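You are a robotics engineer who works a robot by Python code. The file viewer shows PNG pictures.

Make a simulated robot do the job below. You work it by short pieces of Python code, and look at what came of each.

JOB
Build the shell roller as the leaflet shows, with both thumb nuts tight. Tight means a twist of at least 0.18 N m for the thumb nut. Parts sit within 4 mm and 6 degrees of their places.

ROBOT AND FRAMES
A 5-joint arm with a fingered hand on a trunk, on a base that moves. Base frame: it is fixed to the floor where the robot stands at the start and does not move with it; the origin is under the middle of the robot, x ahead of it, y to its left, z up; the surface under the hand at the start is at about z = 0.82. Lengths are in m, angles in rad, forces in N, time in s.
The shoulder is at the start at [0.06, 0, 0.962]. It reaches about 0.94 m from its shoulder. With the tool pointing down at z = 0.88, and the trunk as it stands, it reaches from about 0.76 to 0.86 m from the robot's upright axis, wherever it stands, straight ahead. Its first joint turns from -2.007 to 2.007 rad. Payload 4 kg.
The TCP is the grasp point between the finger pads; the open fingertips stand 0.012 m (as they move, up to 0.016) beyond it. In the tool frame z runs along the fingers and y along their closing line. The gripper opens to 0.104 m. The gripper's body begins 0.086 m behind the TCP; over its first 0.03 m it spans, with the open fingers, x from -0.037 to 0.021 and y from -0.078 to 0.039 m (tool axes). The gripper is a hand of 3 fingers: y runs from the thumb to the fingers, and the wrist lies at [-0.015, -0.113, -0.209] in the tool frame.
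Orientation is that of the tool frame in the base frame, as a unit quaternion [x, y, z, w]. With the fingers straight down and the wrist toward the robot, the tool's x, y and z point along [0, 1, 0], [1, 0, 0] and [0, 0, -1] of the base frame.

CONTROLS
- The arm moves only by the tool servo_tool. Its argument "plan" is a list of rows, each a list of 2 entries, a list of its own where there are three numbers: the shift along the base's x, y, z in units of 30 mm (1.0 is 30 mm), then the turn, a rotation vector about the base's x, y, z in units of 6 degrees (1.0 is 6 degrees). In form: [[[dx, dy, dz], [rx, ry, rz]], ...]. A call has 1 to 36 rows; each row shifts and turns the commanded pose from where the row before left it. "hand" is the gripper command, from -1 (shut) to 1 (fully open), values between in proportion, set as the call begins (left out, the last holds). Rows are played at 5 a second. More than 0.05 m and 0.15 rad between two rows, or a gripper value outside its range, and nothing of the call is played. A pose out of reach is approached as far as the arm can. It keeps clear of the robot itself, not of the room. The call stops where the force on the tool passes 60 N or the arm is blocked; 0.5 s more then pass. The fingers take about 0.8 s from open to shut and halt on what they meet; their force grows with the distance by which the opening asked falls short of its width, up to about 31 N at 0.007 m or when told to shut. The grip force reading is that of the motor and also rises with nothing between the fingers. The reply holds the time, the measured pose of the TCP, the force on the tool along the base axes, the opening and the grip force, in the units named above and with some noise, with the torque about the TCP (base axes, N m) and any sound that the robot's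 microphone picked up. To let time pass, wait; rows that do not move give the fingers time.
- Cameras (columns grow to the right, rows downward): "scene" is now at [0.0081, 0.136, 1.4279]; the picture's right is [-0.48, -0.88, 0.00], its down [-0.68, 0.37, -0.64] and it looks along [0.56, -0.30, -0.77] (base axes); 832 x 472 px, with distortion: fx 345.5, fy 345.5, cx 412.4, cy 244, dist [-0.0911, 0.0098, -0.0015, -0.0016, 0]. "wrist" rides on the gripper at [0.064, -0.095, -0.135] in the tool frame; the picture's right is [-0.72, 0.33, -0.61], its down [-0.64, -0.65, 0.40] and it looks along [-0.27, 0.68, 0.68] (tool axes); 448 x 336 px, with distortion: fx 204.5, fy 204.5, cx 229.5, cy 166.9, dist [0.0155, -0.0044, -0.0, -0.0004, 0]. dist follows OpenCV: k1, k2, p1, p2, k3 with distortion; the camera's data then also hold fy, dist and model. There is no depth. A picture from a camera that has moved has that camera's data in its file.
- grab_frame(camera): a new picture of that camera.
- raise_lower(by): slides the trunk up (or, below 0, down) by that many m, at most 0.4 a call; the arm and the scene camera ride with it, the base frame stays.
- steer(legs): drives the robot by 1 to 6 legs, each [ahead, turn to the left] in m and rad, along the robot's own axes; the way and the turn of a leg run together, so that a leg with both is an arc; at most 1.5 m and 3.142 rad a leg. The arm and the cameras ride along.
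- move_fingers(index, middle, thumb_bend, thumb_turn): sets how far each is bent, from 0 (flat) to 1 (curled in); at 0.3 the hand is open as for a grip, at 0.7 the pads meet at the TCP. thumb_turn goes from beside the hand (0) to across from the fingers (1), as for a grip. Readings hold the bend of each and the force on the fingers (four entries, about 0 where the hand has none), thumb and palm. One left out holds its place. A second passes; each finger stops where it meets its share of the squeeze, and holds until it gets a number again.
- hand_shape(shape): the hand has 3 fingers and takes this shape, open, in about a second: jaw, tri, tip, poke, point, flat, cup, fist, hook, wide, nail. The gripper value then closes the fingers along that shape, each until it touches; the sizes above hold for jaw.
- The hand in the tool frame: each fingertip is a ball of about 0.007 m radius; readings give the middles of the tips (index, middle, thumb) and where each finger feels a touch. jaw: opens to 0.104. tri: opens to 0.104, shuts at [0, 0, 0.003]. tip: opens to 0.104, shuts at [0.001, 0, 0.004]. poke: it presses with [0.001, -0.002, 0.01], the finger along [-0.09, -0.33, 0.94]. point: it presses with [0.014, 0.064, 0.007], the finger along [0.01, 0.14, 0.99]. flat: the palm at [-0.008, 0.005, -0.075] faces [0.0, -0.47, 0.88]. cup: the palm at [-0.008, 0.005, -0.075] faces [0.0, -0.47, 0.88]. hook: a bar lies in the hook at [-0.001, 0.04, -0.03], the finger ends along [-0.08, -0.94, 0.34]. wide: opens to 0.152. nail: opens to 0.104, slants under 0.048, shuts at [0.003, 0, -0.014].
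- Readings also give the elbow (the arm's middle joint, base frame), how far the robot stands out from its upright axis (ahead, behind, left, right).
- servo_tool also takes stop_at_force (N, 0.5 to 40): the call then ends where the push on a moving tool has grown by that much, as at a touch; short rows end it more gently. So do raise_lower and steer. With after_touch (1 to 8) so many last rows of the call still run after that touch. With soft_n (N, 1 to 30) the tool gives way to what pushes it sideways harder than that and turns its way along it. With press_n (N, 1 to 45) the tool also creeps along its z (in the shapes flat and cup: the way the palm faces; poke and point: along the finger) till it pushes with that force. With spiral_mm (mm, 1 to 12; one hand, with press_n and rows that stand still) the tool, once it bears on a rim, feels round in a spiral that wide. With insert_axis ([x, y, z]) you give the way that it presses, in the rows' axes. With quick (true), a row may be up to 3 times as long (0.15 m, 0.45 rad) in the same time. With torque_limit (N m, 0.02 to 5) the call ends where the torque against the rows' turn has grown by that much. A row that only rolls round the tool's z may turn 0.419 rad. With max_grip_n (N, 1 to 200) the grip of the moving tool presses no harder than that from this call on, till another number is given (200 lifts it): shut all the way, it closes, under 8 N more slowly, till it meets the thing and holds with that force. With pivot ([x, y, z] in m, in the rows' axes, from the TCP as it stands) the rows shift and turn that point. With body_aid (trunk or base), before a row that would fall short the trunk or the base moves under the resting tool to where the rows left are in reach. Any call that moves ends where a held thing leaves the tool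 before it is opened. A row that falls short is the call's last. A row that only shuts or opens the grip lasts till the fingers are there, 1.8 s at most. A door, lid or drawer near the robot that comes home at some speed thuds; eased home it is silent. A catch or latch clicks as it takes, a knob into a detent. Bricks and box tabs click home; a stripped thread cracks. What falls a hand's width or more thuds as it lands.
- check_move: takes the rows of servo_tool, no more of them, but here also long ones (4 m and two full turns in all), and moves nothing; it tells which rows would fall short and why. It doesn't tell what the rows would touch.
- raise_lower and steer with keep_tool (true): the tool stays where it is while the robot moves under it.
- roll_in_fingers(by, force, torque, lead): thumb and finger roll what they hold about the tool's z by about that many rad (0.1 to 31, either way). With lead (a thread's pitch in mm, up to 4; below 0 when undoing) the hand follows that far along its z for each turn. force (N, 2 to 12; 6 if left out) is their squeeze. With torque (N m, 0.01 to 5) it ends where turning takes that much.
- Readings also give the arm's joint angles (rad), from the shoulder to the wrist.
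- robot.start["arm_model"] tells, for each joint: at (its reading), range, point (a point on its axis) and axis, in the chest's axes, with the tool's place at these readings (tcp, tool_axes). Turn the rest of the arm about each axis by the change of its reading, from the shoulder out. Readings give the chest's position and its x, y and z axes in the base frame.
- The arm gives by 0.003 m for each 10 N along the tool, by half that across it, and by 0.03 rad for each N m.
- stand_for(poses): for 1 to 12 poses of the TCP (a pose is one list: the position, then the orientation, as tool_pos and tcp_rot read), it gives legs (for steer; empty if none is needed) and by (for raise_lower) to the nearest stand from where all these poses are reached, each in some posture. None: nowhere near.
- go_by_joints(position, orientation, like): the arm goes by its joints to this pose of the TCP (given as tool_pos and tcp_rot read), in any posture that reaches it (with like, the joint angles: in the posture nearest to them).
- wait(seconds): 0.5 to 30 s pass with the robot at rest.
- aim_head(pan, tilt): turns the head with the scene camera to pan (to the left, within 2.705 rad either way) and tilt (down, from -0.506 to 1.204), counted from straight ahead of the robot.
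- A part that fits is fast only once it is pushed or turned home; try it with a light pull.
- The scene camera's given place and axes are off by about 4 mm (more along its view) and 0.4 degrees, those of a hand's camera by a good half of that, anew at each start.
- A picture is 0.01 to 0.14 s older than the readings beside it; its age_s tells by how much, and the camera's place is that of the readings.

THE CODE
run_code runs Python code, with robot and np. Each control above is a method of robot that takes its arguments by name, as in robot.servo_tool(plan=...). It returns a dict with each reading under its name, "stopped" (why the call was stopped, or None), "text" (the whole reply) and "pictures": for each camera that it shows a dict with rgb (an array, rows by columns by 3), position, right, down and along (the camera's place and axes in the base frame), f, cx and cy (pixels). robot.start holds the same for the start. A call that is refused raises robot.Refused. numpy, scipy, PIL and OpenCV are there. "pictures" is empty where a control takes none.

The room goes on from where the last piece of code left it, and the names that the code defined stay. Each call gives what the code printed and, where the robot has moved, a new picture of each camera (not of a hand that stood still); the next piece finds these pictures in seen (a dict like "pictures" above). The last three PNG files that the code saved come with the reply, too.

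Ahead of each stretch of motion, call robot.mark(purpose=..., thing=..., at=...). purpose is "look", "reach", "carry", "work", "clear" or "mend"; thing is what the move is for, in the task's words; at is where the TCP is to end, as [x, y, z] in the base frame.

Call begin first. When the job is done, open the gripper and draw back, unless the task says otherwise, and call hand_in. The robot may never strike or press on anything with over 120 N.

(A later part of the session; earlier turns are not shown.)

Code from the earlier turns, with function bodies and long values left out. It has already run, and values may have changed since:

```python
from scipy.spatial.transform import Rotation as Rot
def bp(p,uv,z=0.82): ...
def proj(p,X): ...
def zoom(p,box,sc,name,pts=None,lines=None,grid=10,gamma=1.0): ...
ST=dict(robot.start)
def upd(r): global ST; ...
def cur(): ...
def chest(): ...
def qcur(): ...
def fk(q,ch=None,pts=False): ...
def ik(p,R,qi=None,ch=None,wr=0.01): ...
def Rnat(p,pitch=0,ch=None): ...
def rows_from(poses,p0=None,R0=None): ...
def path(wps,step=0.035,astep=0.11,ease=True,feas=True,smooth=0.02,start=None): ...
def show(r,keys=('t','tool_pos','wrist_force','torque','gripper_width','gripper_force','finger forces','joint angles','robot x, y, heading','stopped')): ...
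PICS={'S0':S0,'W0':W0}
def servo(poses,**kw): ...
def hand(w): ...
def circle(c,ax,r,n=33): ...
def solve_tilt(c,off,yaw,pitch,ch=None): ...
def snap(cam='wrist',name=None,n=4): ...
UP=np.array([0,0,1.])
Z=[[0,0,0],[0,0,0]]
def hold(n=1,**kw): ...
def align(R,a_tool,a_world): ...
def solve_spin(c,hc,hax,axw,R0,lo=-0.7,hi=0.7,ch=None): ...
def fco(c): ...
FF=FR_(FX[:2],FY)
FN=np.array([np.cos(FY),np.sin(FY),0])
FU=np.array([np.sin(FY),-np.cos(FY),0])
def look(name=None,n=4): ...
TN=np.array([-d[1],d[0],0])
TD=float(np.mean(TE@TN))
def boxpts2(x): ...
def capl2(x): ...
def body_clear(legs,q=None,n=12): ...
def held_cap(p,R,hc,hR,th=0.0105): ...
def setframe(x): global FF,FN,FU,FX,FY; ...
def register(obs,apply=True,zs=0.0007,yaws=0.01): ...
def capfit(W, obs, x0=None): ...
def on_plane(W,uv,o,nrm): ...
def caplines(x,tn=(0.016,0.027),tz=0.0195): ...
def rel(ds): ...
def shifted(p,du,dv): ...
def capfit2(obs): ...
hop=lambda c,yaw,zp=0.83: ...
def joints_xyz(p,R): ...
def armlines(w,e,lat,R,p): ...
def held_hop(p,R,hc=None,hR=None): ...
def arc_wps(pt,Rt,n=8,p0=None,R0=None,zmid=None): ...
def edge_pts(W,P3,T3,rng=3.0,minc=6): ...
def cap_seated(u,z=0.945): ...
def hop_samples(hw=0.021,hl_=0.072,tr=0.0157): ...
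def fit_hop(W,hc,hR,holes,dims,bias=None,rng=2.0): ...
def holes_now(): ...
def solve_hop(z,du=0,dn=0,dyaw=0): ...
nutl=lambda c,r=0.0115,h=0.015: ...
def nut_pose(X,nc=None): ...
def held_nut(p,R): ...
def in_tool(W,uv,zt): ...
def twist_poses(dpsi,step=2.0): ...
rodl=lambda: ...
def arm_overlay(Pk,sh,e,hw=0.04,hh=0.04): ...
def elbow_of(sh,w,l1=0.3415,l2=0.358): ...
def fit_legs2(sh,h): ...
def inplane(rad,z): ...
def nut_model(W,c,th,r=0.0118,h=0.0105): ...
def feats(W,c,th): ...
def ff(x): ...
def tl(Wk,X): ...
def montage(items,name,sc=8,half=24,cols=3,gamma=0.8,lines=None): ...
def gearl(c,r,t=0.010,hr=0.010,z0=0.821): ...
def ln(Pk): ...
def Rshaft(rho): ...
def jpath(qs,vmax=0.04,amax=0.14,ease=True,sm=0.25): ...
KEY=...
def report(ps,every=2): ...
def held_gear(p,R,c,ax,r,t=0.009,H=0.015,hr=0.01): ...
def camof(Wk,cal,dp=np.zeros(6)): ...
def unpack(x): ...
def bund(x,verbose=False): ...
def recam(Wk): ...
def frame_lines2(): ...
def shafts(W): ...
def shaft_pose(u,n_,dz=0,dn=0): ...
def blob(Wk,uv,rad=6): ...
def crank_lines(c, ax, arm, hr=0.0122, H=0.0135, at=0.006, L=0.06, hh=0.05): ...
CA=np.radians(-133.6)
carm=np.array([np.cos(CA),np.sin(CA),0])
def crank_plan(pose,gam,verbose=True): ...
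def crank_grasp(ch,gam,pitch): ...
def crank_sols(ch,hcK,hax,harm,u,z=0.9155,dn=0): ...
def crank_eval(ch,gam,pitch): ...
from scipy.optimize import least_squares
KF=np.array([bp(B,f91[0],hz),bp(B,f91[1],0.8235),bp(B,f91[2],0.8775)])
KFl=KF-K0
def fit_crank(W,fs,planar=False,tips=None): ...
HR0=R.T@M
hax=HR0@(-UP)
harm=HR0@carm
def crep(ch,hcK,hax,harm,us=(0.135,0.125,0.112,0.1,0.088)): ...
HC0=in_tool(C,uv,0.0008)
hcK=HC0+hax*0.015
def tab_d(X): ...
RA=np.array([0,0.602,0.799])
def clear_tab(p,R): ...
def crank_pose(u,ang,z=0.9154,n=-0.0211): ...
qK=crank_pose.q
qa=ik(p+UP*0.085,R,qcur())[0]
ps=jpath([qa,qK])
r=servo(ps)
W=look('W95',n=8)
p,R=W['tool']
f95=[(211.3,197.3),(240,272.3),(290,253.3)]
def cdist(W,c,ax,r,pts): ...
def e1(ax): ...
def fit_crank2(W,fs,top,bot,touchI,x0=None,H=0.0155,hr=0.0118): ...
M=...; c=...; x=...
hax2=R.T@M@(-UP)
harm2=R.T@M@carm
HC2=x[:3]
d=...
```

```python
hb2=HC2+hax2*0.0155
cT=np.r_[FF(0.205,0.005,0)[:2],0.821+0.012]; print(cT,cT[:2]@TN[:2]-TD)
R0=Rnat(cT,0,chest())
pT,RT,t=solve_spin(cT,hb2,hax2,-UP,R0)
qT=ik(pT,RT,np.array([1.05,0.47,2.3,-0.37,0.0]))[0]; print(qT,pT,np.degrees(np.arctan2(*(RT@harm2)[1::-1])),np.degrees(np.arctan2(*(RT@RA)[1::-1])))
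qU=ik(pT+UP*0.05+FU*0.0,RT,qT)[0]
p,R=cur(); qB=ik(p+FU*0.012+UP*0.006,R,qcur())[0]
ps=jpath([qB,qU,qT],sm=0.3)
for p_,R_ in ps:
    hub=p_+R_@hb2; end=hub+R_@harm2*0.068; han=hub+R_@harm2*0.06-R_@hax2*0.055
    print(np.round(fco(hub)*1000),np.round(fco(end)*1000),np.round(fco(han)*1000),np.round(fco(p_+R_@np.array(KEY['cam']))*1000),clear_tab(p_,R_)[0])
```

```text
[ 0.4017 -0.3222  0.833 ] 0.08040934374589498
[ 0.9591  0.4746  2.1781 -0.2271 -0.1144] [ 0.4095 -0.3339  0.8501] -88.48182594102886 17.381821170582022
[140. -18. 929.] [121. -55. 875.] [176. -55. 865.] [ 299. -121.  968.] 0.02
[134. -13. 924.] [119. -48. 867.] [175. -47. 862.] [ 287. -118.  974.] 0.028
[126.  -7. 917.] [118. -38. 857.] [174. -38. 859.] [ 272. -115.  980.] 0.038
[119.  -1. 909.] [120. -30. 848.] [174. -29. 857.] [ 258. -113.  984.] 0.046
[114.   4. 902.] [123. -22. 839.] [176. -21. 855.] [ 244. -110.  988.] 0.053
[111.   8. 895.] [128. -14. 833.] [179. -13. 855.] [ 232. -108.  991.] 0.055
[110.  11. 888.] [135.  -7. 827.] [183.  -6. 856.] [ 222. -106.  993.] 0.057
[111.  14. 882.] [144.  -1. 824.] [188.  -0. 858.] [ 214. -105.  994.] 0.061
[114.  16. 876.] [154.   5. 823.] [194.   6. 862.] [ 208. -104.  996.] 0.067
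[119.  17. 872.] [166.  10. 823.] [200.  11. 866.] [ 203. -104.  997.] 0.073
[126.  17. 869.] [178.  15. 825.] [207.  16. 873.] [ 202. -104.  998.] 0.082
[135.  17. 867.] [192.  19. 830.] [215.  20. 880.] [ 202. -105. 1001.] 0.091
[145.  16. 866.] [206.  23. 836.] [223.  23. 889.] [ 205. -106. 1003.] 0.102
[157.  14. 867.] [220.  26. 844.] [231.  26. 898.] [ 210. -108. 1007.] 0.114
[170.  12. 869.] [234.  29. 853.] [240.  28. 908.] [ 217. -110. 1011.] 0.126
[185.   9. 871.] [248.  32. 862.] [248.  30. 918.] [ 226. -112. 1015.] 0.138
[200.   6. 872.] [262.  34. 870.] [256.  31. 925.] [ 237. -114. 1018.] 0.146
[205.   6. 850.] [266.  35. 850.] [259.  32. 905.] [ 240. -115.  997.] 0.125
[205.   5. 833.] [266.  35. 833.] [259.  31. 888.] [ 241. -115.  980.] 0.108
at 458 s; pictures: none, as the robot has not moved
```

```python
q_s=qcur(); p,R=cur(); h0=p+R@hb2
N=15; w=np.ones(N); w[0]=w[-1]=0.45; w[1]=w[-2]=0.8; S_=np.cumsum(w)/w.sum()
ps=[]; 
for s in S_:
    q=q_s+(qT-q_s)*s; R_=fk(q)[1]
    h=h0+(cT-h0)*s
    for it in range(3):
        low=min(0,(R_@harm2*0.068)[2],(R_@(harm2*0.06-hax2*0.055))[2])
        h[2]=max(h0[2]+(cT[2]-h0[2])*s,(0.862*(1-s**3)+cT[2]*s**3)-low) if s<0.999 else cT[2]
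        q=ik(h-R_@hb2,R_,q)[0]; R_=fk(q)[1]
    ps.append((h-R_@hb2,R_))
for p_,R_ in ps:
    hub=p_+R_@hb2; end=hub+R_@harm2*0.068; han=hub+R_@harm2*0.06-R_@hax2*0.055
    print(np.round(fco(hub)*1000),np.round(fco(end)*1000),np.round(fco(han)*1000),np.round(fco(p_+R_@np.array(KEY['cam']))*1000),clear_tab(p_,R_)[0])
rows=rows_from(ps); print(np.abs(np.array(rows)).max(0), max(np.linalg.norm(r_[1]) for r_ in rows)*np.radians(6))
```

```text
[135. -19. 925.] [118. -55. 870.] [173. -54. 862.] [ 293. -122.  969.] 0.022
[140. -18. 922.] [129. -50. 863.] [185. -50. 862.] [ 289. -125.  978.] 0.035
[145. -16. 923.] [143. -45. 862.] [198. -45. 869.] [ 284. -129.  995.] 0.056
[150. -14. 924.] [158. -39. 862.] [212. -40. 877.] [ 278. -131. 1010.] 0.075
[156. -12. 923.] [174. -33. 861.] [224. -34. 885.] [ 271. -132. 1020.] 0.087
[161. -10. 920.] [189. -28. 860.] [235. -29. 891.] [ 264. -133. 1027.] 0.097
[166.  -8. 914.] [204. -21. 859.] [245. -22. 897.] [ 258. -133. 1031.] 0.103
[172.  -7. 907.] [217. -15. 858.] [252. -16. 901.] [ 252. -132. 1030.] 0.108
[177.  -5. 898.] [230.  -8. 855.] [258.  -9. 903.] [ 247. -130. 1027.] 0.112
[182.  -3. 887.] [241.  -1. 853.] [262.  -1. 904.] [ 243. -128. 1021.] 0.115
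[188.  -1. 876.] [250.   7. 849.] [264.   6. 903.] [ 240. -126. 1013.] 0.117
[193.   1. 863.] [257.  15. 845.] [264.  14. 900.] [ 239. -123. 1004.] 0.117
[198.   3. 850.] [262.  24. 840.] [263.  22. 896.] [ 239. -120.  993.] 0.116
[203.   4. 839.] [265.  31. 836.] [261.  28. 891.] [ 240. -117.  985.] 0.112
[205.   5. 833.] [266.  35. 833.] [259.  31. 888.] [ 241. -115.  980.] 0.108
[[0.0515 0.27   0.3789]
 [1.5837 0.3026 0.9476]] 0.16611495029062814
at 458 s; pictures: none, as the robot has not moved
```

```python
N=19; w=np.ones(N); w[0]=w[-1]=0.45; w[1]=w[-2]=0.8; S_=np.cumsum(w)/w.sum()
ps=[]
for s in S_:
    q=q_s+(qT-q_s)*s; R_=fk(q)[1]; h=h0+(cT-h0)*s
    for it in range(3):
        low=min(0,(R_@harm2*0.068)[2],(R_@(harm2*0.06-hax2*0.055))[2])
        h[2]=max(h0[2]+(cT[2]-h0[2])*s,(0.862*(1-s**3)+cT[2]*s**3)-low) if s<0.999 else cT[2]
        q=ik(h-R_@hb2,R_,q)[0]; R_=fk(q)[1]
    ps.append((h-R_@hb2,R_))
robot.mark(purpose='mend',thing='crank',at=(pT-UP*0.012).tolist())
r=servo(ps); print({k:r[k] for k in r if 'tip' in k or 'touch' in k})
W=look('W96')
if r['gripper_force']>8:
    r=upd(robot.servo_tool(plan=rel([-UP*0.004]*2+[-UP*0.002]*5),stop_at_force=1.5)); show(r); print({k:r[k] for k in r if 'tip' in k or 'touch' in k})
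W=look('W97'); p,R=cur()
zoom(W,(160,160,320,300),6,'a.png',gamma=0.7,lines=crank_lines(p+R@HC2,R@hax2,R@harm2,0.0118,0.0155))
zoom(PICS['W96'],(160,160,320,300),6,'b.png',gamma=0.7)
```

```text
t: 461.8 | tool_pos: [0.4131, -0.3328, 0.8486] | wrist_force: [-0.6, 0.5, -0.5] | torque: [0.02, 0.01, 0.0] | gripper_width: 0.0046 | gripper_force: 18.7 | finger forces: [5.4, 8.8, 0.1, 0.1, 12.2, 0.0] | joint angles: [0.958, 0.487, 0.0, 2.162, 0.0, -0.216, -0.113] | robot x, y, heading: [-0.0968, -0.5551, 1.257] | stopped: None
  err [ 3.6353  1.1498 -1.5094] [-0.0081  0.3949  0.0255]
{'fingertips': [[0.0057, 0.0078, 0.0015], [-0.0105, 0.0058, 0.006], [-0.0005, -0.0103, 0.0013]], 'touch': [[0.009, 0.0066, 0.0094], [-0.0153, 0.0035, 0.0143], [-0.0056, -0.0111, 0.0089]]}
t: 462.8 | tool_pos: [0.4129, -0.335, 0.8476] | wrist_force: [0.0, -0.1, -0.8] | torque: [0.01, 0.03, 0.03] | gripper_width: 0.0072 | gripper_force: 20.6 | finger forces: [0.1, 12.9, 0.1, 0.0, 13.6, 0.1] | joint angles: [0.96, 0.492, 0.0, 2.162, 0.0, -0.222, -0.112] | robot x, y, heading: [-0.0968, -0.5551, 1.257] | stopped: stopped in row 2: the force on the tool changed by as much as was asked; the commanded pose now lies on the row's line, as far along as the tool got
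{'fingertips': [[0.0058, 0.0036, -0.0014], [-0.0063, 0.0082, 0.0072], [0.0022, -0.0082, 0.0009]], 'touch': [None, [-0.0007, 0.0055, 0.014], [0.0035, -0.009, 0.0081]]}
at 463 s; pictures: scene, wrist, a.png, b.png
```

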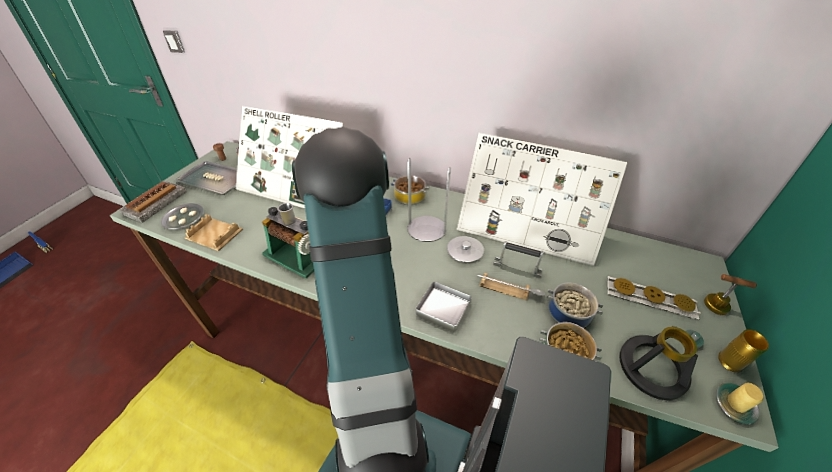

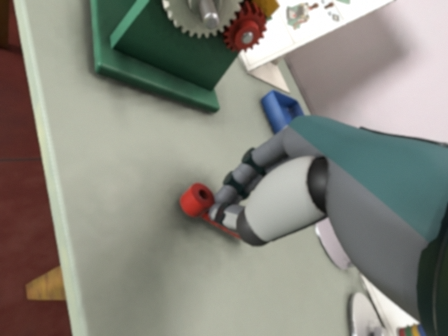

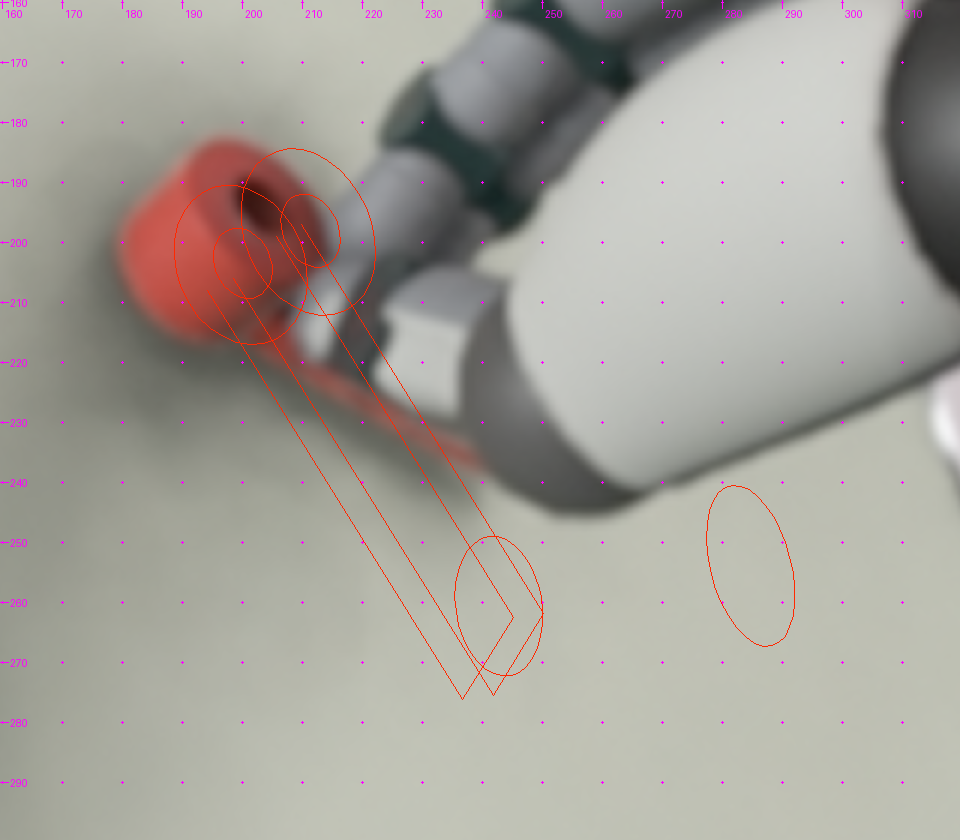

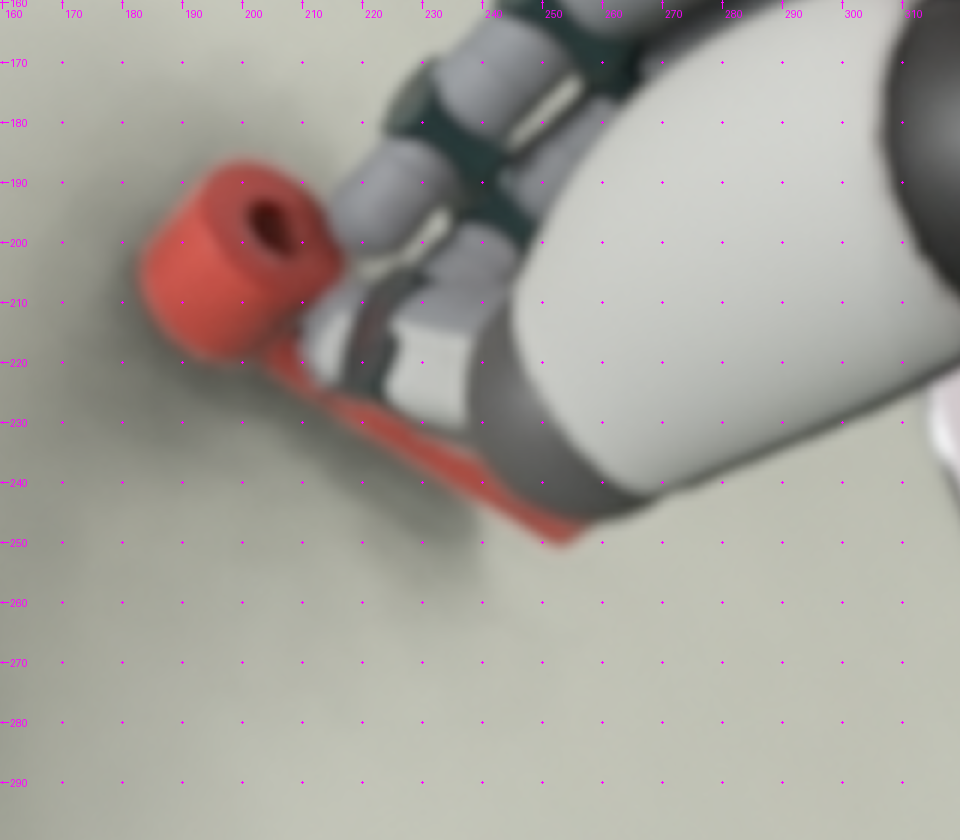

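```python
W=look('W98',n=8)
zoom(W,(170,175,250,245),13,'a.png',gamma=0.6)
print(blob(W,(203.5,194.5),6))
S=snap('scene','SI2'); zoom(S,(280,200,420,320),7,'b.png')
```

```text
[202.9353 193.9341]
at 463 s; pictures: a.png, b.png
```

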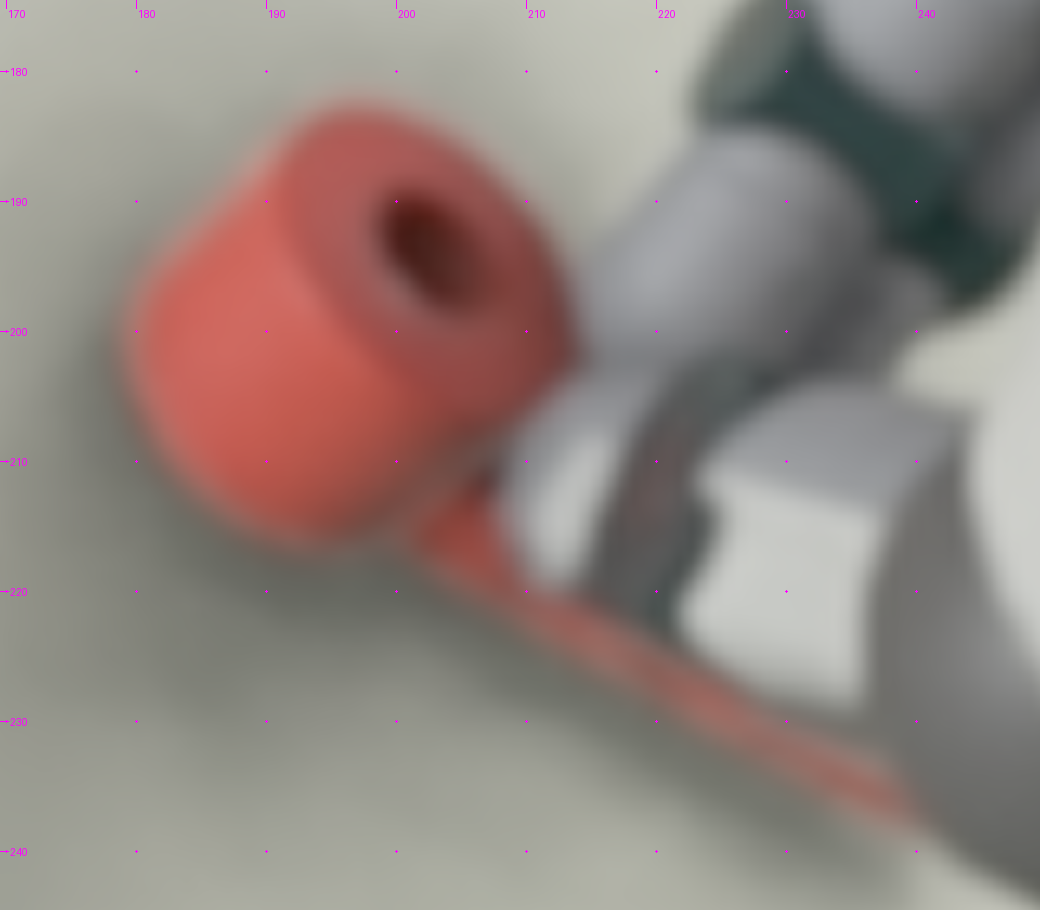

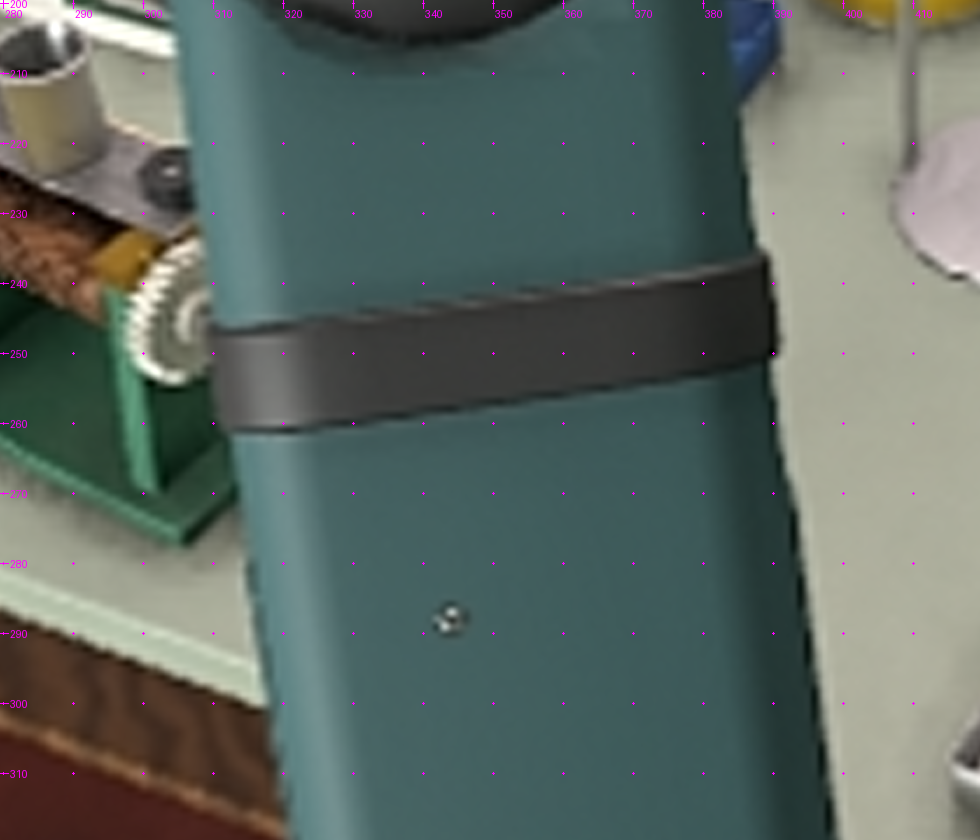

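```python
p,R=W['tool']
top=[(196,182.5),(190.7,188),(194.5,198),(201,205),(214,201),(208,188)]; bot=[(179.4,201),(183.5,212),(193,217),(181.5,195.5)]
def res(x):
    c=p+R@x[:3]; ax=np.r_[x[3:5],-1]; ax/=np.linalg.norm(ax)
    return np.r_[(proj(W,c[None])[0]-(202.9,193.9))/0.3,cdist(W,c,ax,0.0118,top)/0.5,cdist(W,c+ax*0.0162,ax,0.0118,bot)/0.5]
s=least_squares(res,[0.02,0,0.01,0,0],x_scale=[.001]*3+[.02]*2); print(np.round(s.fun,1)); x=s.x
c=p+R@x[:3]; ax=np.r_[x[3:5],-1]; ax/=np.linalg.norm(ax); print(x[:3],c,c+ax*0.0162,ax,R.T@ax,np.degrees(np.arccos(-ax[2])))
for t in ST['touch'][1:]: d=p+R@np.array(t)-c; print(p+R@np.array(t),d@ax,np.linalg.norm(d-(d@ax)*ax),d-(d@ax)*ax)
mid=p+R@np.mean(ST['touch'][1:],0)-c; am=mid-(mid@ax)*ax; am/=np.linalg.norm(am); print(am)
zoom(W,(170,160,300,270),8,'a.png',gamma=0.6,lines=crank_lines(c,ax,am,0.0118,0.0162))
```

```text
[-0.3  0.9 -0.1 -0.1 -0.7  1.  -0.4 -0.2 -0.4  1.2 -0.3 -0.5]
[ 0.0214 -0.0039  0.0023] [ 0.401  -0.3158  0.8427] [ 0.3976 -0.3192  0.8272] [-0.2117 -0.2104 -0.9544] [-0.0443 -0.3321  0.9422] 17.368428438875146
[ 0.4189 -0.3332  0.8332] 0.008931341570682472 0.02517303180264324 [ 0.0198 -0.0155 -0.001 ]
[ 0.4035 -0.3346  0.8379] 0.008001450923163383 0.017790041466422993 [ 0.0042 -0.0171  0.0028]
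[ 0.5933 -0.8037  0.0456]
at 463 s; pictures: a.png
```

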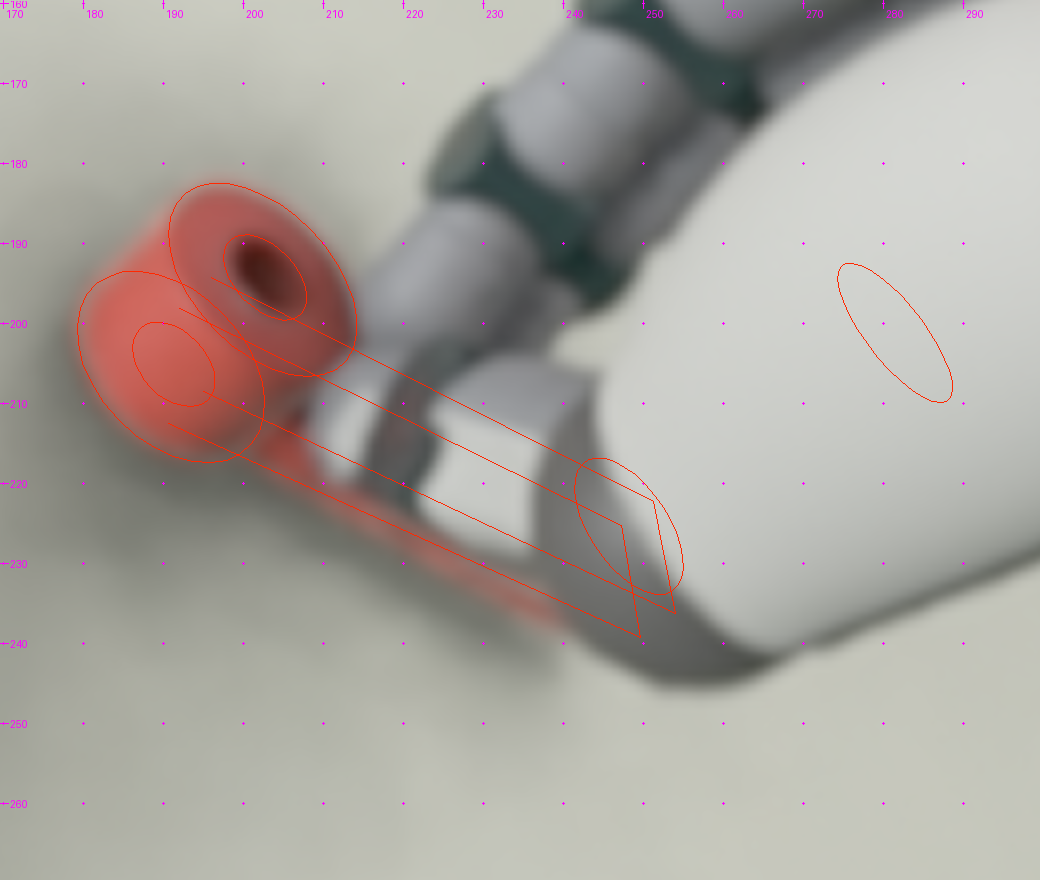

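```python
hax3=R.T@ax; piv=c+ax*0.0162+am*0.02; hp3=R.T@(piv-p); print(piv)
tgt=np.r_[piv[:2],0.8245]; axw=-UP*0.8+ax*0.2; axw/=np.linalg.norm(axw)
p2,R2,t=solve_spin(tgt,hp3,hax3,axw,R); print(p2,np.degrees(t),np.degrees(Rot.from_matrix(R2@R.T).as_rotvec()))
ps=path([(p2,R2)],step=0.01,astep=0.08,ease=False)
r=servo(ps,stop_at_force=3); print({k:r[k] for k in r if 'tip' in k or 'touch' in k})
W=look('W99'); p,R=cur(); cc=p+R@x[:3]
zoom(W,(160,160,320,300),6,'a.png',gamma=0.7,lines=crank_lines(cc,R@hax3,R@(PICS['W98']['tool'][1].T@am),0.0118,0.0162))
```

```text
[ 0.4094 -0.3353  0.8282]
[ 0.4089 -0.3371  0.8433] 5.997190933462675 [  9.0331 -10.6304  -5.913 ]
t: 464.1 | tool_pos: [0.4064, -0.3375, 0.8439] | wrist_force: [-0.1, -0.6, -0.1] | torque: [0.04, 0.02, 0.01] | gripper_width: 0.0057 | gripper_force: 18.0 | finger forces: [7.0, 10.1, 0.1, 0.0, 11.1, 0.1] | joint angles: [0.972, 0.522, 0.0, 2.316, 0.0, -0.63, 0.019] | robot x, y, heading: [-0.0968, -0.5551, 1.257] | stopped: None
  err [-2.5311 -0.4252  0.6046] [ 0.0533 -0.0619  0.0034]
{'fingertips': [[0.0047, 0.0079, 0.0011], [-0.0109, 0.0077, 0.0077], [0.0022, -0.0066, 0.001]], 'touch': [[0.0078, 0.006, 0.0079], [-0.0101, 0.0055, 0.0153], [-0.004, -0.008, 0.0094]]}
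at 464 s; pictures: scene, wrist, a.png
```

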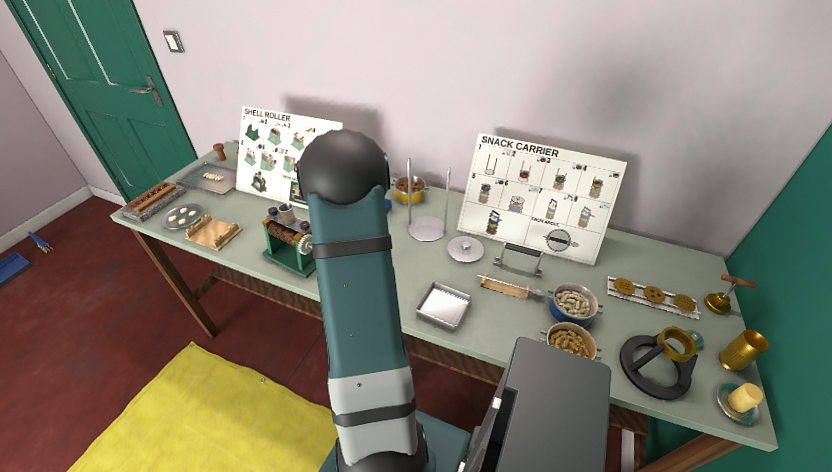

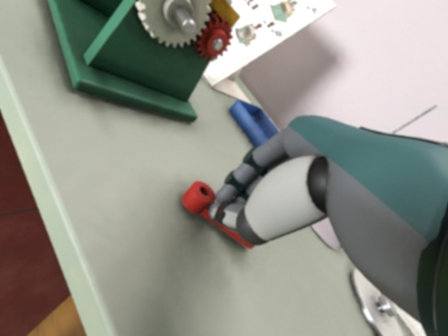

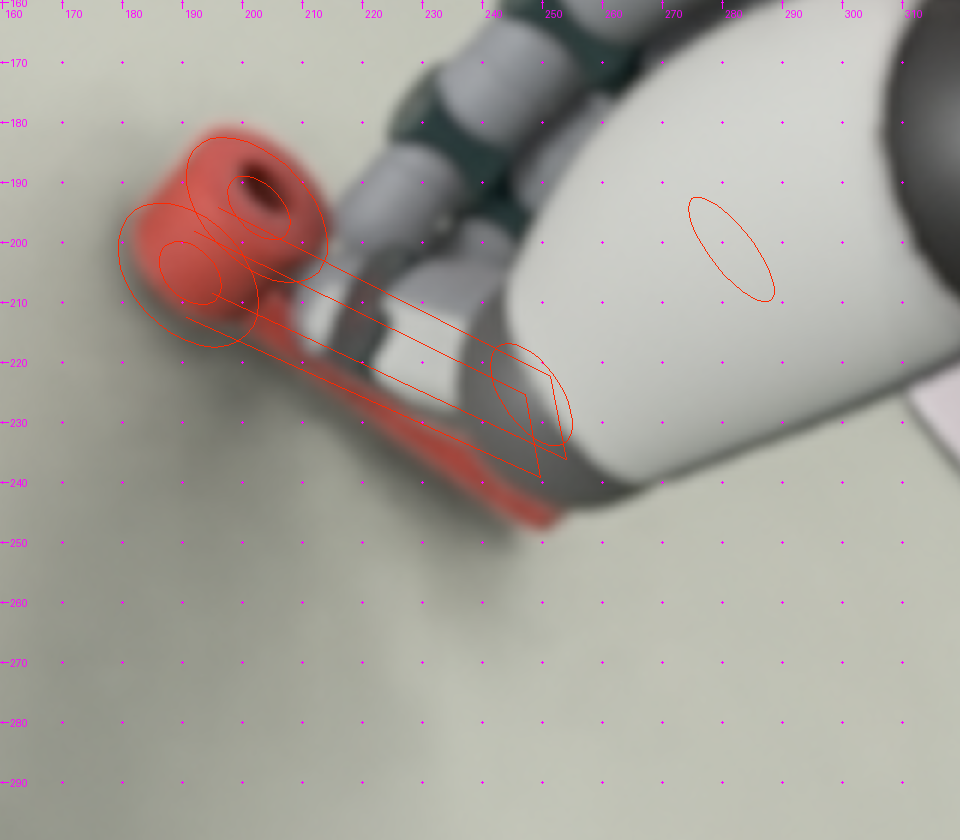

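```python
r=upd(robot.servo_tool(plan=rel([-UP*0.002]*2),stop_at_force=1.5)); show(r)
r=hold(2,hand=hand(0.03),max_grip_n=200)
W=look('W100')
zoom(W,(160,160,320,300),6,'a.png',gamma=0.7)
```

```text
t: 465.1 | tool_pos: [0.4071, -0.3358, 0.8443] | wrist_force: [0.8, 0.2, -0.7] | torque: [0.02, 0.02, 0.02] | gripper_width: 0.0057 | gripper_force: 19.4 | finger forces: [2.8, 11.0, 0.0, 0.0, 12.0, 0.0] | joint angles: [0.97, 0.525, 0.0, 2.311, 0.0, -0.627, 0.019] | robot x, y, heading: [-0.0968, -0.5551, 1.257] | stopped: stopped in row 2: the force on the tool changed by as much as was asked; the commanded pose now lies on the row's line, as far along as the tool got
t: 466.3 | tool_pos: [0.4072, -0.336, 0.8447] | wrist_force: [-0.2, -0.1, 0.7] | torque: [0.0, -0.02, -0.02] | gripper_width: 0.0301 | gripper_force: 0.1 | finger forces: [0.1, 0.0, 0.1, 0.0, 0.1, 0.0] | joint angles: [0.972, 0.525, 0.0, 2.311, 0.0, -0.627, 0.017] | robot x, y, heading: [-0.0968, -0.5551, 1.257] | stopped: None
at 466 s; pictures: scene, wrist, a.png
```

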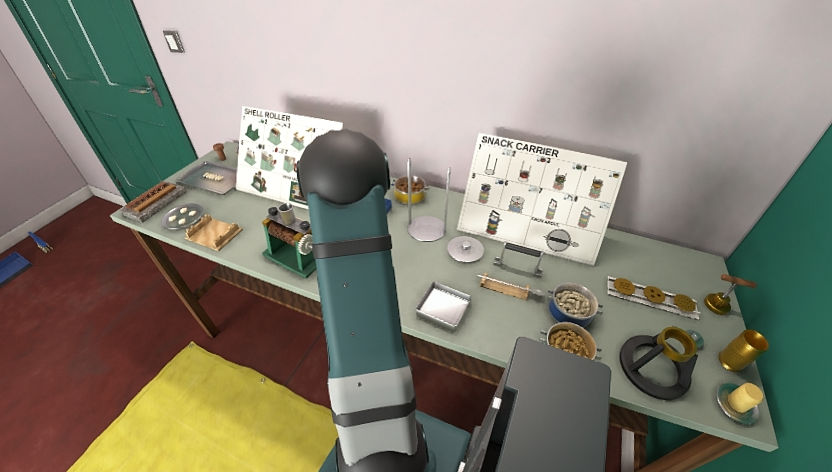

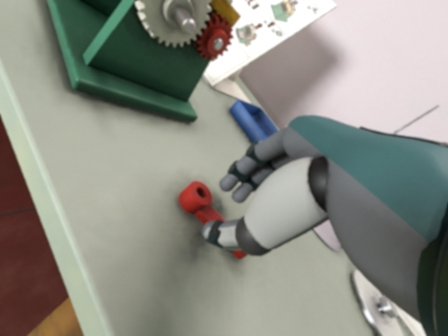

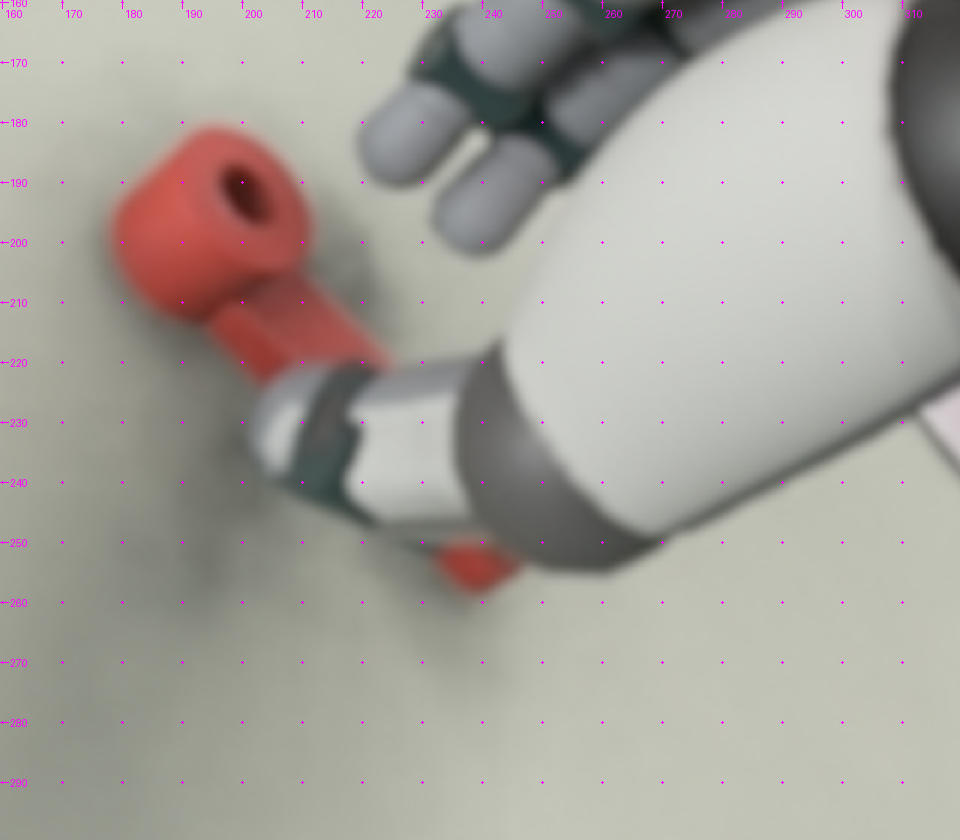

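```python
p,R=W['tool']; uv=blob(W,(200.3,192),6); print(uv)
top=[(195,180.7),(203.5,184),(210,192),(211.5,199.5),(206,205)]; bot=[(178,199),(181,207),(191,213.3),(180,193)]
def res(x):
    c=x[:3]; ax=np.r_[x[3:5],-1]; ax/=np.linalg.norm(ax)
    return np.r_[(proj(W,c[None])[0]-uv)/0.3,cdist(W,c,ax,x[6],top)/0.5,cdist(W,c+ax*x[5],ax,x[6],bot)/0.5,(c[2]-x[5]-0.8212)/0.0007,x[3:5]/0.02]
s=least_squares(res,[0.4,-0.315,0.838,0,0,0.0162,0.0118],x_scale=[.001]*3+[.02]*2+[.001]*2); print(np.round(s.fun,1),s.x)
CK2=s.x[:3].copy(); tip=bp(W,(239.3,258.7),0.8225); d=tip-CK2; print(tip,np.degrees(np.arctan2(d[1],d[0])),np.hypot(*d[:2]))
d0=KF[1]-KF[0]; print('ref',np.degrees(np.arctan2(d0[1],d0[0])),np.hypot(*d0[:2]),np.degrees(CA))
CA2=CA+np.arctan2(d[1],d[0])-np.arctan2(d0[1],d0[0]); carm2=np.array([np.cos(CA2),np.sin(CA2),0]); print(np.degrees(CA2))
zoom(W,(160,160,320,300),6,'a.png',gamma=0.7,lines=crank_lines(CK2,-UP,carm2,s.x[6],s.x[5]))
```

```text
[200.5441 192.0178]
[ 0.   0.9 -0.1 -0.4 -0.3  0.4  0.9  0.2  0.5 -0.7 -0.6 -0.   0.  -0.1] [ 0.4045 -0.314   0.837   0.     -0.0028  0.0158  0.0117]
[ 0.4021 -0.3795  0.8225] -92.06795657380432 0.06554287494811328
ref -138.95867290203668 0.06616067003059213 -133.6
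-86.70928367176762
at 466 s; pictures: a.png
```

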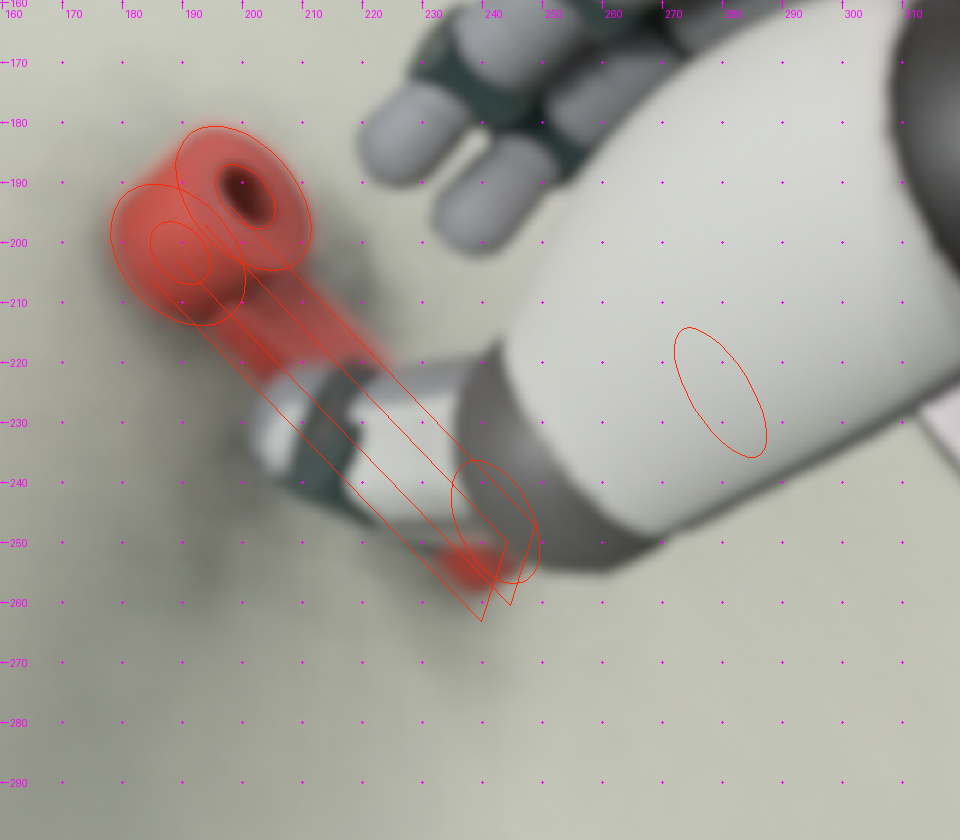

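```python
CK=CK2.copy(); CA=np.radians(-86.0); carm=np.array([np.cos(CA),np.sin(CA),0]); HK=0.0158
def crank_grasp(ch,gam,pitch,xo=-0.0018,z=0.8302):
    yaw=CA+np.radians(gam); off=np.array([xo,0,0.0033]); c=np.r_[CK[:2],z]
    return solve_tilt(c,off,yaw,np.radians(pitch),ch)
for g in (97,100,103,106):
  for pt in (2,3,4,5):
    pp,Rp,phi=crank_grasp(chest(),g,pt)
    tz=[round((pp+Rp@np.array(t))[2],4) for t in [(0.006,0.017,0.0036),(-0.011,0.017,0.0036),(0.001,-0.018,0.0026)]]
    print(g,pt,crank_eval(chest(),g,pt),tz)
```

```text
97 2 (np.float64(6.1), [(18, np.float64(0.903), np.float64(4.2)), (18, np.float64(0.903), np.float64(1.8)), (13, np.float64(0.893), np.float64(0.0))]) [np.float64(0.8313), np.float64(0.8295), np.float64(0.8306)]
97 3 (np.float64(6.3), [(18, np.float64(0.904), np.float64(2.4)), (18, np.float64(0.904), np.float64(0.0)), (1, np.float64(0.867), np.float64(0.0))]) [np.float64(0.8316), np.float64(0.8298), np.float64(0.8303)]
97 4 (np.float64(6.4), [(17, np.float64(0.903), np.float64(0.6)), (2, np.float64(0.868), np.float64(0.0)), (-4, np.float64(0.853), np.float64(0.0))]) [np.float64(0.832), np.float64(0.8301), np.float64(0.8299)]
97 5 (np.float64(6.5), [(5, np.float64(0.874), np.float64(0.0)), (-4, np.float64(0.853), np.float64(0.0)), (-9, np.float64(0.842), np.float64(0.1))]) [np.float64(0.8323), np.float64(0.8303), np.float64(0.8296)]
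100 2 (np.float64(3.9), [(18, np.float64(0.905), np.float64(4.8)), (18, np.float64(0.905), np.float64(2.4)), (17, np.float64(0.904), np.float64(0.5))]) [np.float64(0.831), np.float64(0.8299), np.float64(0.8305)]
100 3 (np.float64(4.0), [(18, np.float64(0.905), np.float64(3.1)), (17, np.float64(0.905), np.float64(0.7)), (4, np.float64(0.875), np.float64(0.0))]) [np.float64(0.8313), np.float64(0.8301), np.float64(0.8302)]
100 4 (np.float64(4.1), [(17, np.float64(0.905), np.float64(1.3)), (5, np.float64(0.877), np.float64(0.0)), (-2, np.float64(0.859), np.float64(0.0))]) [np.float64(0.8316), np.float64(0.8304), np.float64(0.8298)]
100 5 (np.float64(4.2), [(9, np.float64(0.886), np.float64(0.0)), (-2, np.float64(0.859), np.float64(0.0)), (-8, np.float64(0.847), np.float64(0.0))]) [np.float64(0.8319), np.float64(0.8307), np.float64(0.8295)]
103 2 (np.float64(1.7), [(18, np.float64(0.906), np.float64(5.3)), (17, np.float64(0.906), np.float64(2.8)), (17, np.float64(0.906), np.float64(0.9))]) [np.float64(0.8307), np.float64(0.8302), np.float64(0.8304)]
103 3 (np.float64(1.8), [(17, np.float64(0.906), np.float64(3.5)), (17, np.float64(0.906), np.float64(1.1)), (6, np.float64(0.882), np.float64(0.0))]) [np.float64(0.831), np.float64(0.8305), np.float64(0.83)]
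103 4 (np.float64(1.8), [(17, np.float64(0.906), np.float64(1.8)), (8, np.float64(0.884), np.float64(0.0)), (-1, np.float64(0.864), np.float64(0.0))]) [np.float64(0.8313), np.float64(0.8308), np.float64(0.8297)]
103 5 (np.float64(1.9), [(16, np.float64(0.904), np.float64(0.0)), (0, np.float64(0.865), np.float64(0.0)), (-6, np.float64(0.852), np.float64(0.0))]) [np.float64(0.8316), np.float64(0.8311), np.float64(0.8294)]
106 2 (np.float64(-0.4), [(17, np.float64(0.907), np.float64(5.5)), (17, np.float64(0.907), np.float64(3.0)), (17, np.float64(0.907), np.float64(1.1))]) [np.float64(0.8304), np.float64(0.8306), np.float64(0.8303)]
106 3 (np.float64(-0.4), [(17, np.float64(0.907), np.float64(3.8)), (17, np.float64(0.907), np.float64(1.3)), (7, np.float64(0.886), np.float64(0.0))]) [np.float64(0.8307), np.float64(0.8309), np.float64(0.8299)]
106 4 (np.float64(-0.4), [(17, np.float64(0.908), np.float64(2.0)), (9, np.float64(0.89), np.float64(0.0)), (0, np.float64(0.867), np.float64(0.0))]) [np.float64(0.831), np.float64(0.8312), np.float64(0.8296)]
106 5 (np.float64(-0.5), [(17, np.float64(0.908), np.float64(0.2)), (0, np.float64(0.868), np.float64(0.0)), (-6, np.float64(0.854), np.float64(0.0))]) [np.float64(0.8313), np.float64(0.8315), np.float64(0.8293)]
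at 466 s; pictures: none, as the robot has not moved
```

```python
pp,Rp,phi=crank_grasp(chest(),103,4)
robot.mark(purpose='mend',thing='crank',at=pp.tolist())
ps=path([(pp+UP*0.007,Rp),(pp+UP*0.002,Rp)],step=0.012,astep=0.07,smooth=0.005)
print(len(ps))
r=servo(ps+[ps[-1]],hand=hand(0.04))
W=look('W101'); p,R=cur(); uv=blob(W,proj(W,CK[None])[0],7); print(uv,bp(W,uv,0.837),CK, R.T@(bp(W,uv,0.837)-p))
print(r['fingertips'])
zoom(W,(160,160,320,300),6,'a.png',gamma=0.7,lines=crank_lines(CK,-UP,carm,0.0117,HK))
```

```text
6
t: 467.9 | tool_pos: [0.4042, -0.3137, 0.8363] | wrist_force: [-0.5, -0.8, -0.4] | torque: [0.0, 0.02, 0.01] | gripper_width: 0.0383 | gripper_force: 0.0 | finger forces: [0.0, 0.1, 0.0, 0.0, 0.1, 0.0] | joint angles: [0.927, 0.52, 0.0, 2.178, 0.0, -0.274, 0.052] | robot x, y, heading: [-0.0968, -0.5551, 1.257] | stopped: None
  err [ 0.4288 -1.2606  0.7527] [ 0.1389 -0.1041 -0.0471]
[226.9108 205.6476] [ 0.404  -0.3145  0.837 ] [ 0.4045 -0.314   0.837 ] [-0.001  -0.0001 -0.0013]
[[0.0059, 0.0264, 0.0044], [-0.0108, 0.0264, 0.0038], [0.0, -0.0284, 0.0033]]
at 468 s; pictures: scene, wrist, a.png
```

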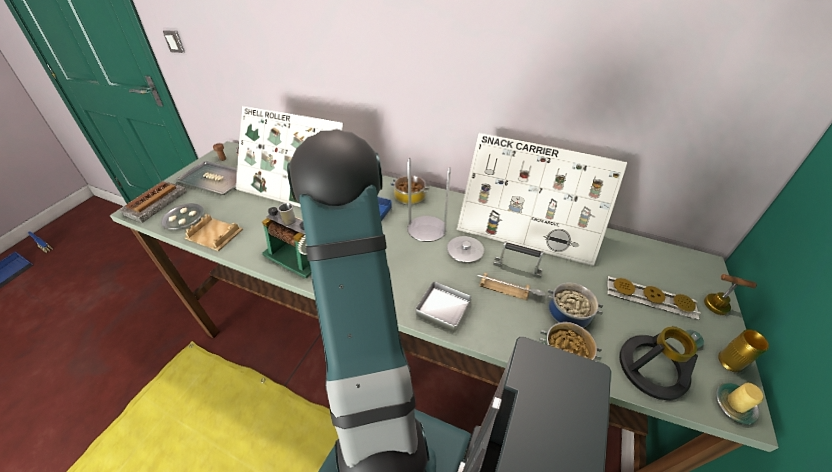

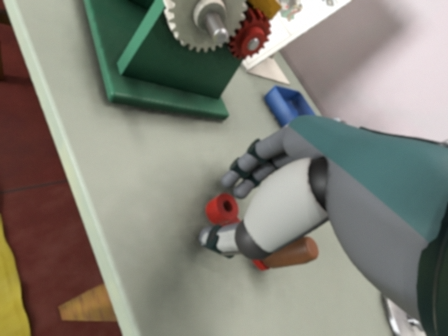

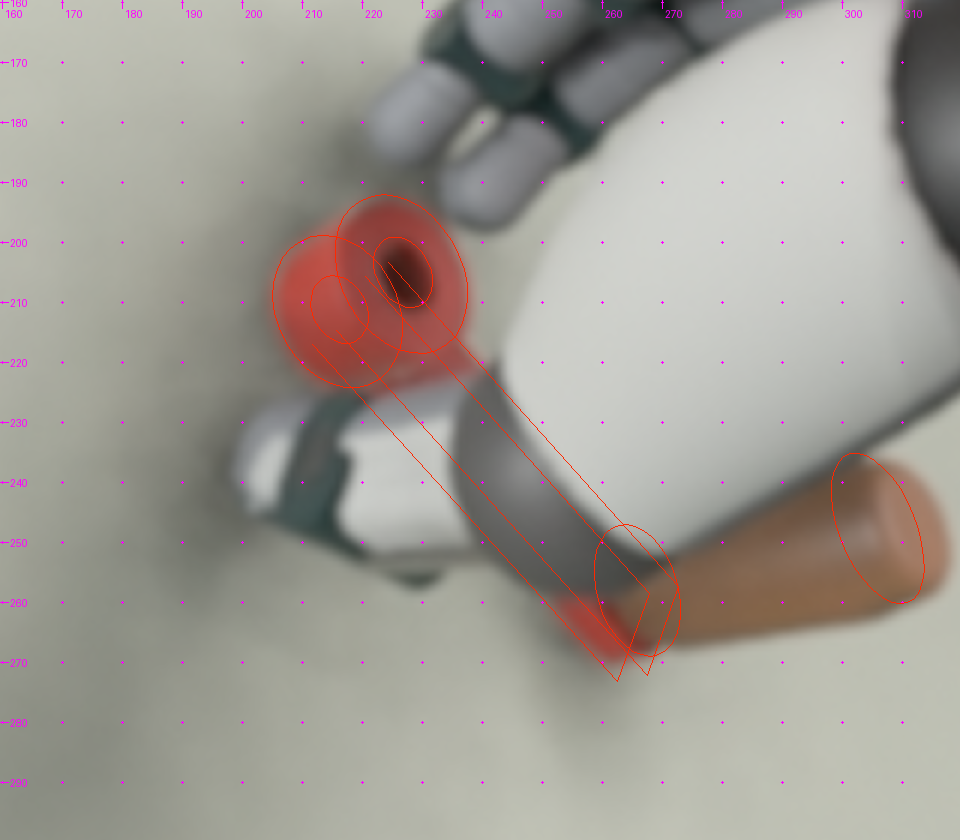

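```python
T_=np.array(r['fingertips']); L=[]
for t in T_:
    X=p+R@t; v=X-W['position']; L.append(circle(X,v/np.linalg.norm(v),0.007))
    print(proj(W,X[None]))
zoom(W,(190,160,270,260),10,'a.png',gamma=0.7,lines=L+[circle(np.r_[bp(W,uv,0.837)[:2],0.8315],UP,0.0117)])
```

```text
[[227.4545 180.9485]]
[[240.3571 191.545 ]]
[[209.7603 235.552 ]]
at 468 s; pictures: a.png
```

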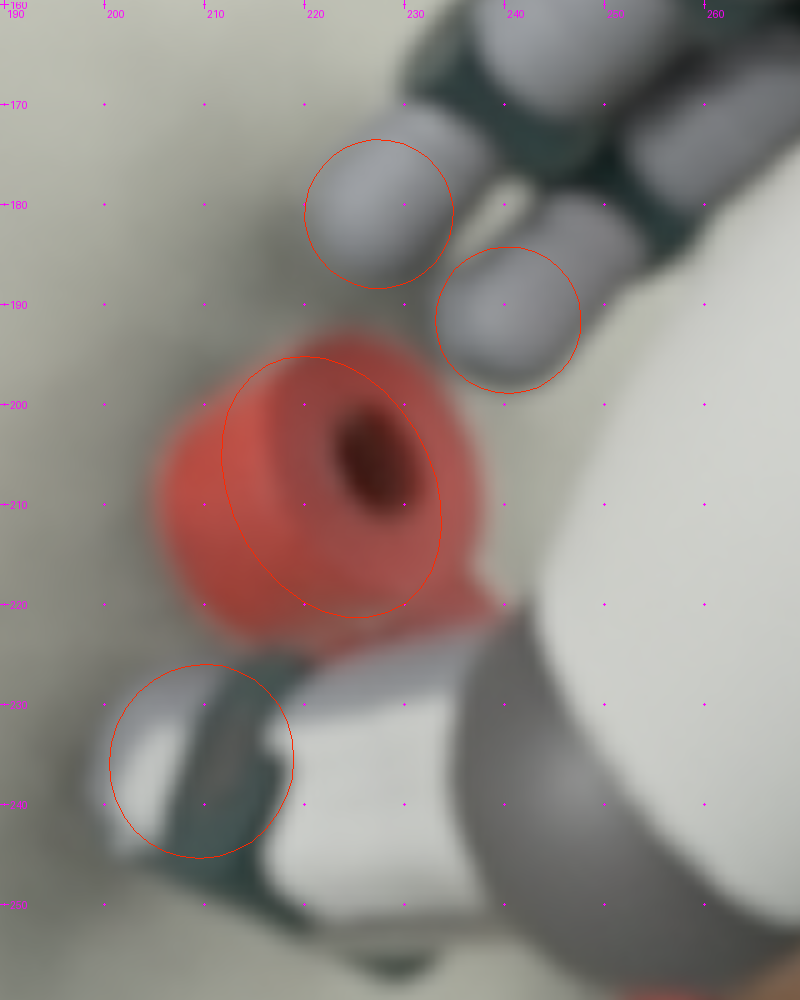

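```python
hubxy=bp(W,uv,0.837); CK=hubxy.copy()
pp,Rp,phi=crank_grasp(chest(),103,4,xo=-0.0021,z=0.8306)
p,R=cur(); d=pp-p; print(d*1000)
r=upd(robot.servo_tool(plan=rel([d])+[Z],hand=hand(0.03))); show(r); p,R=cur(); print((p-pp)*1000, R.T@(CK-p))
```

```text
[-0.6695  0.7419 -1.8228]
t: 468.8 | tool_pos: [0.4026, -0.3125, 0.8343] | wrist_force: [0.0, 0.0, 0.3] | torque: [-0.02, -0.02, 0.02] | gripper_width: 0.028 | gripper_force: 0.1 | finger forces: [0.0, 0.0, 0.1, 0.0, 0.0, 0.1] | joint angles: [0.927, 0.524, 0.0, 2.18, 0.0, -0.283, 0.052] | robot x, y, heading: [-0.0968, -0.5551, 1.257] | stopped: None
[-0.5534  0.1274  0.343 ] [-0.0022  0.0009 -0.0027]
at 469 s; pictures: scene, wrist
```

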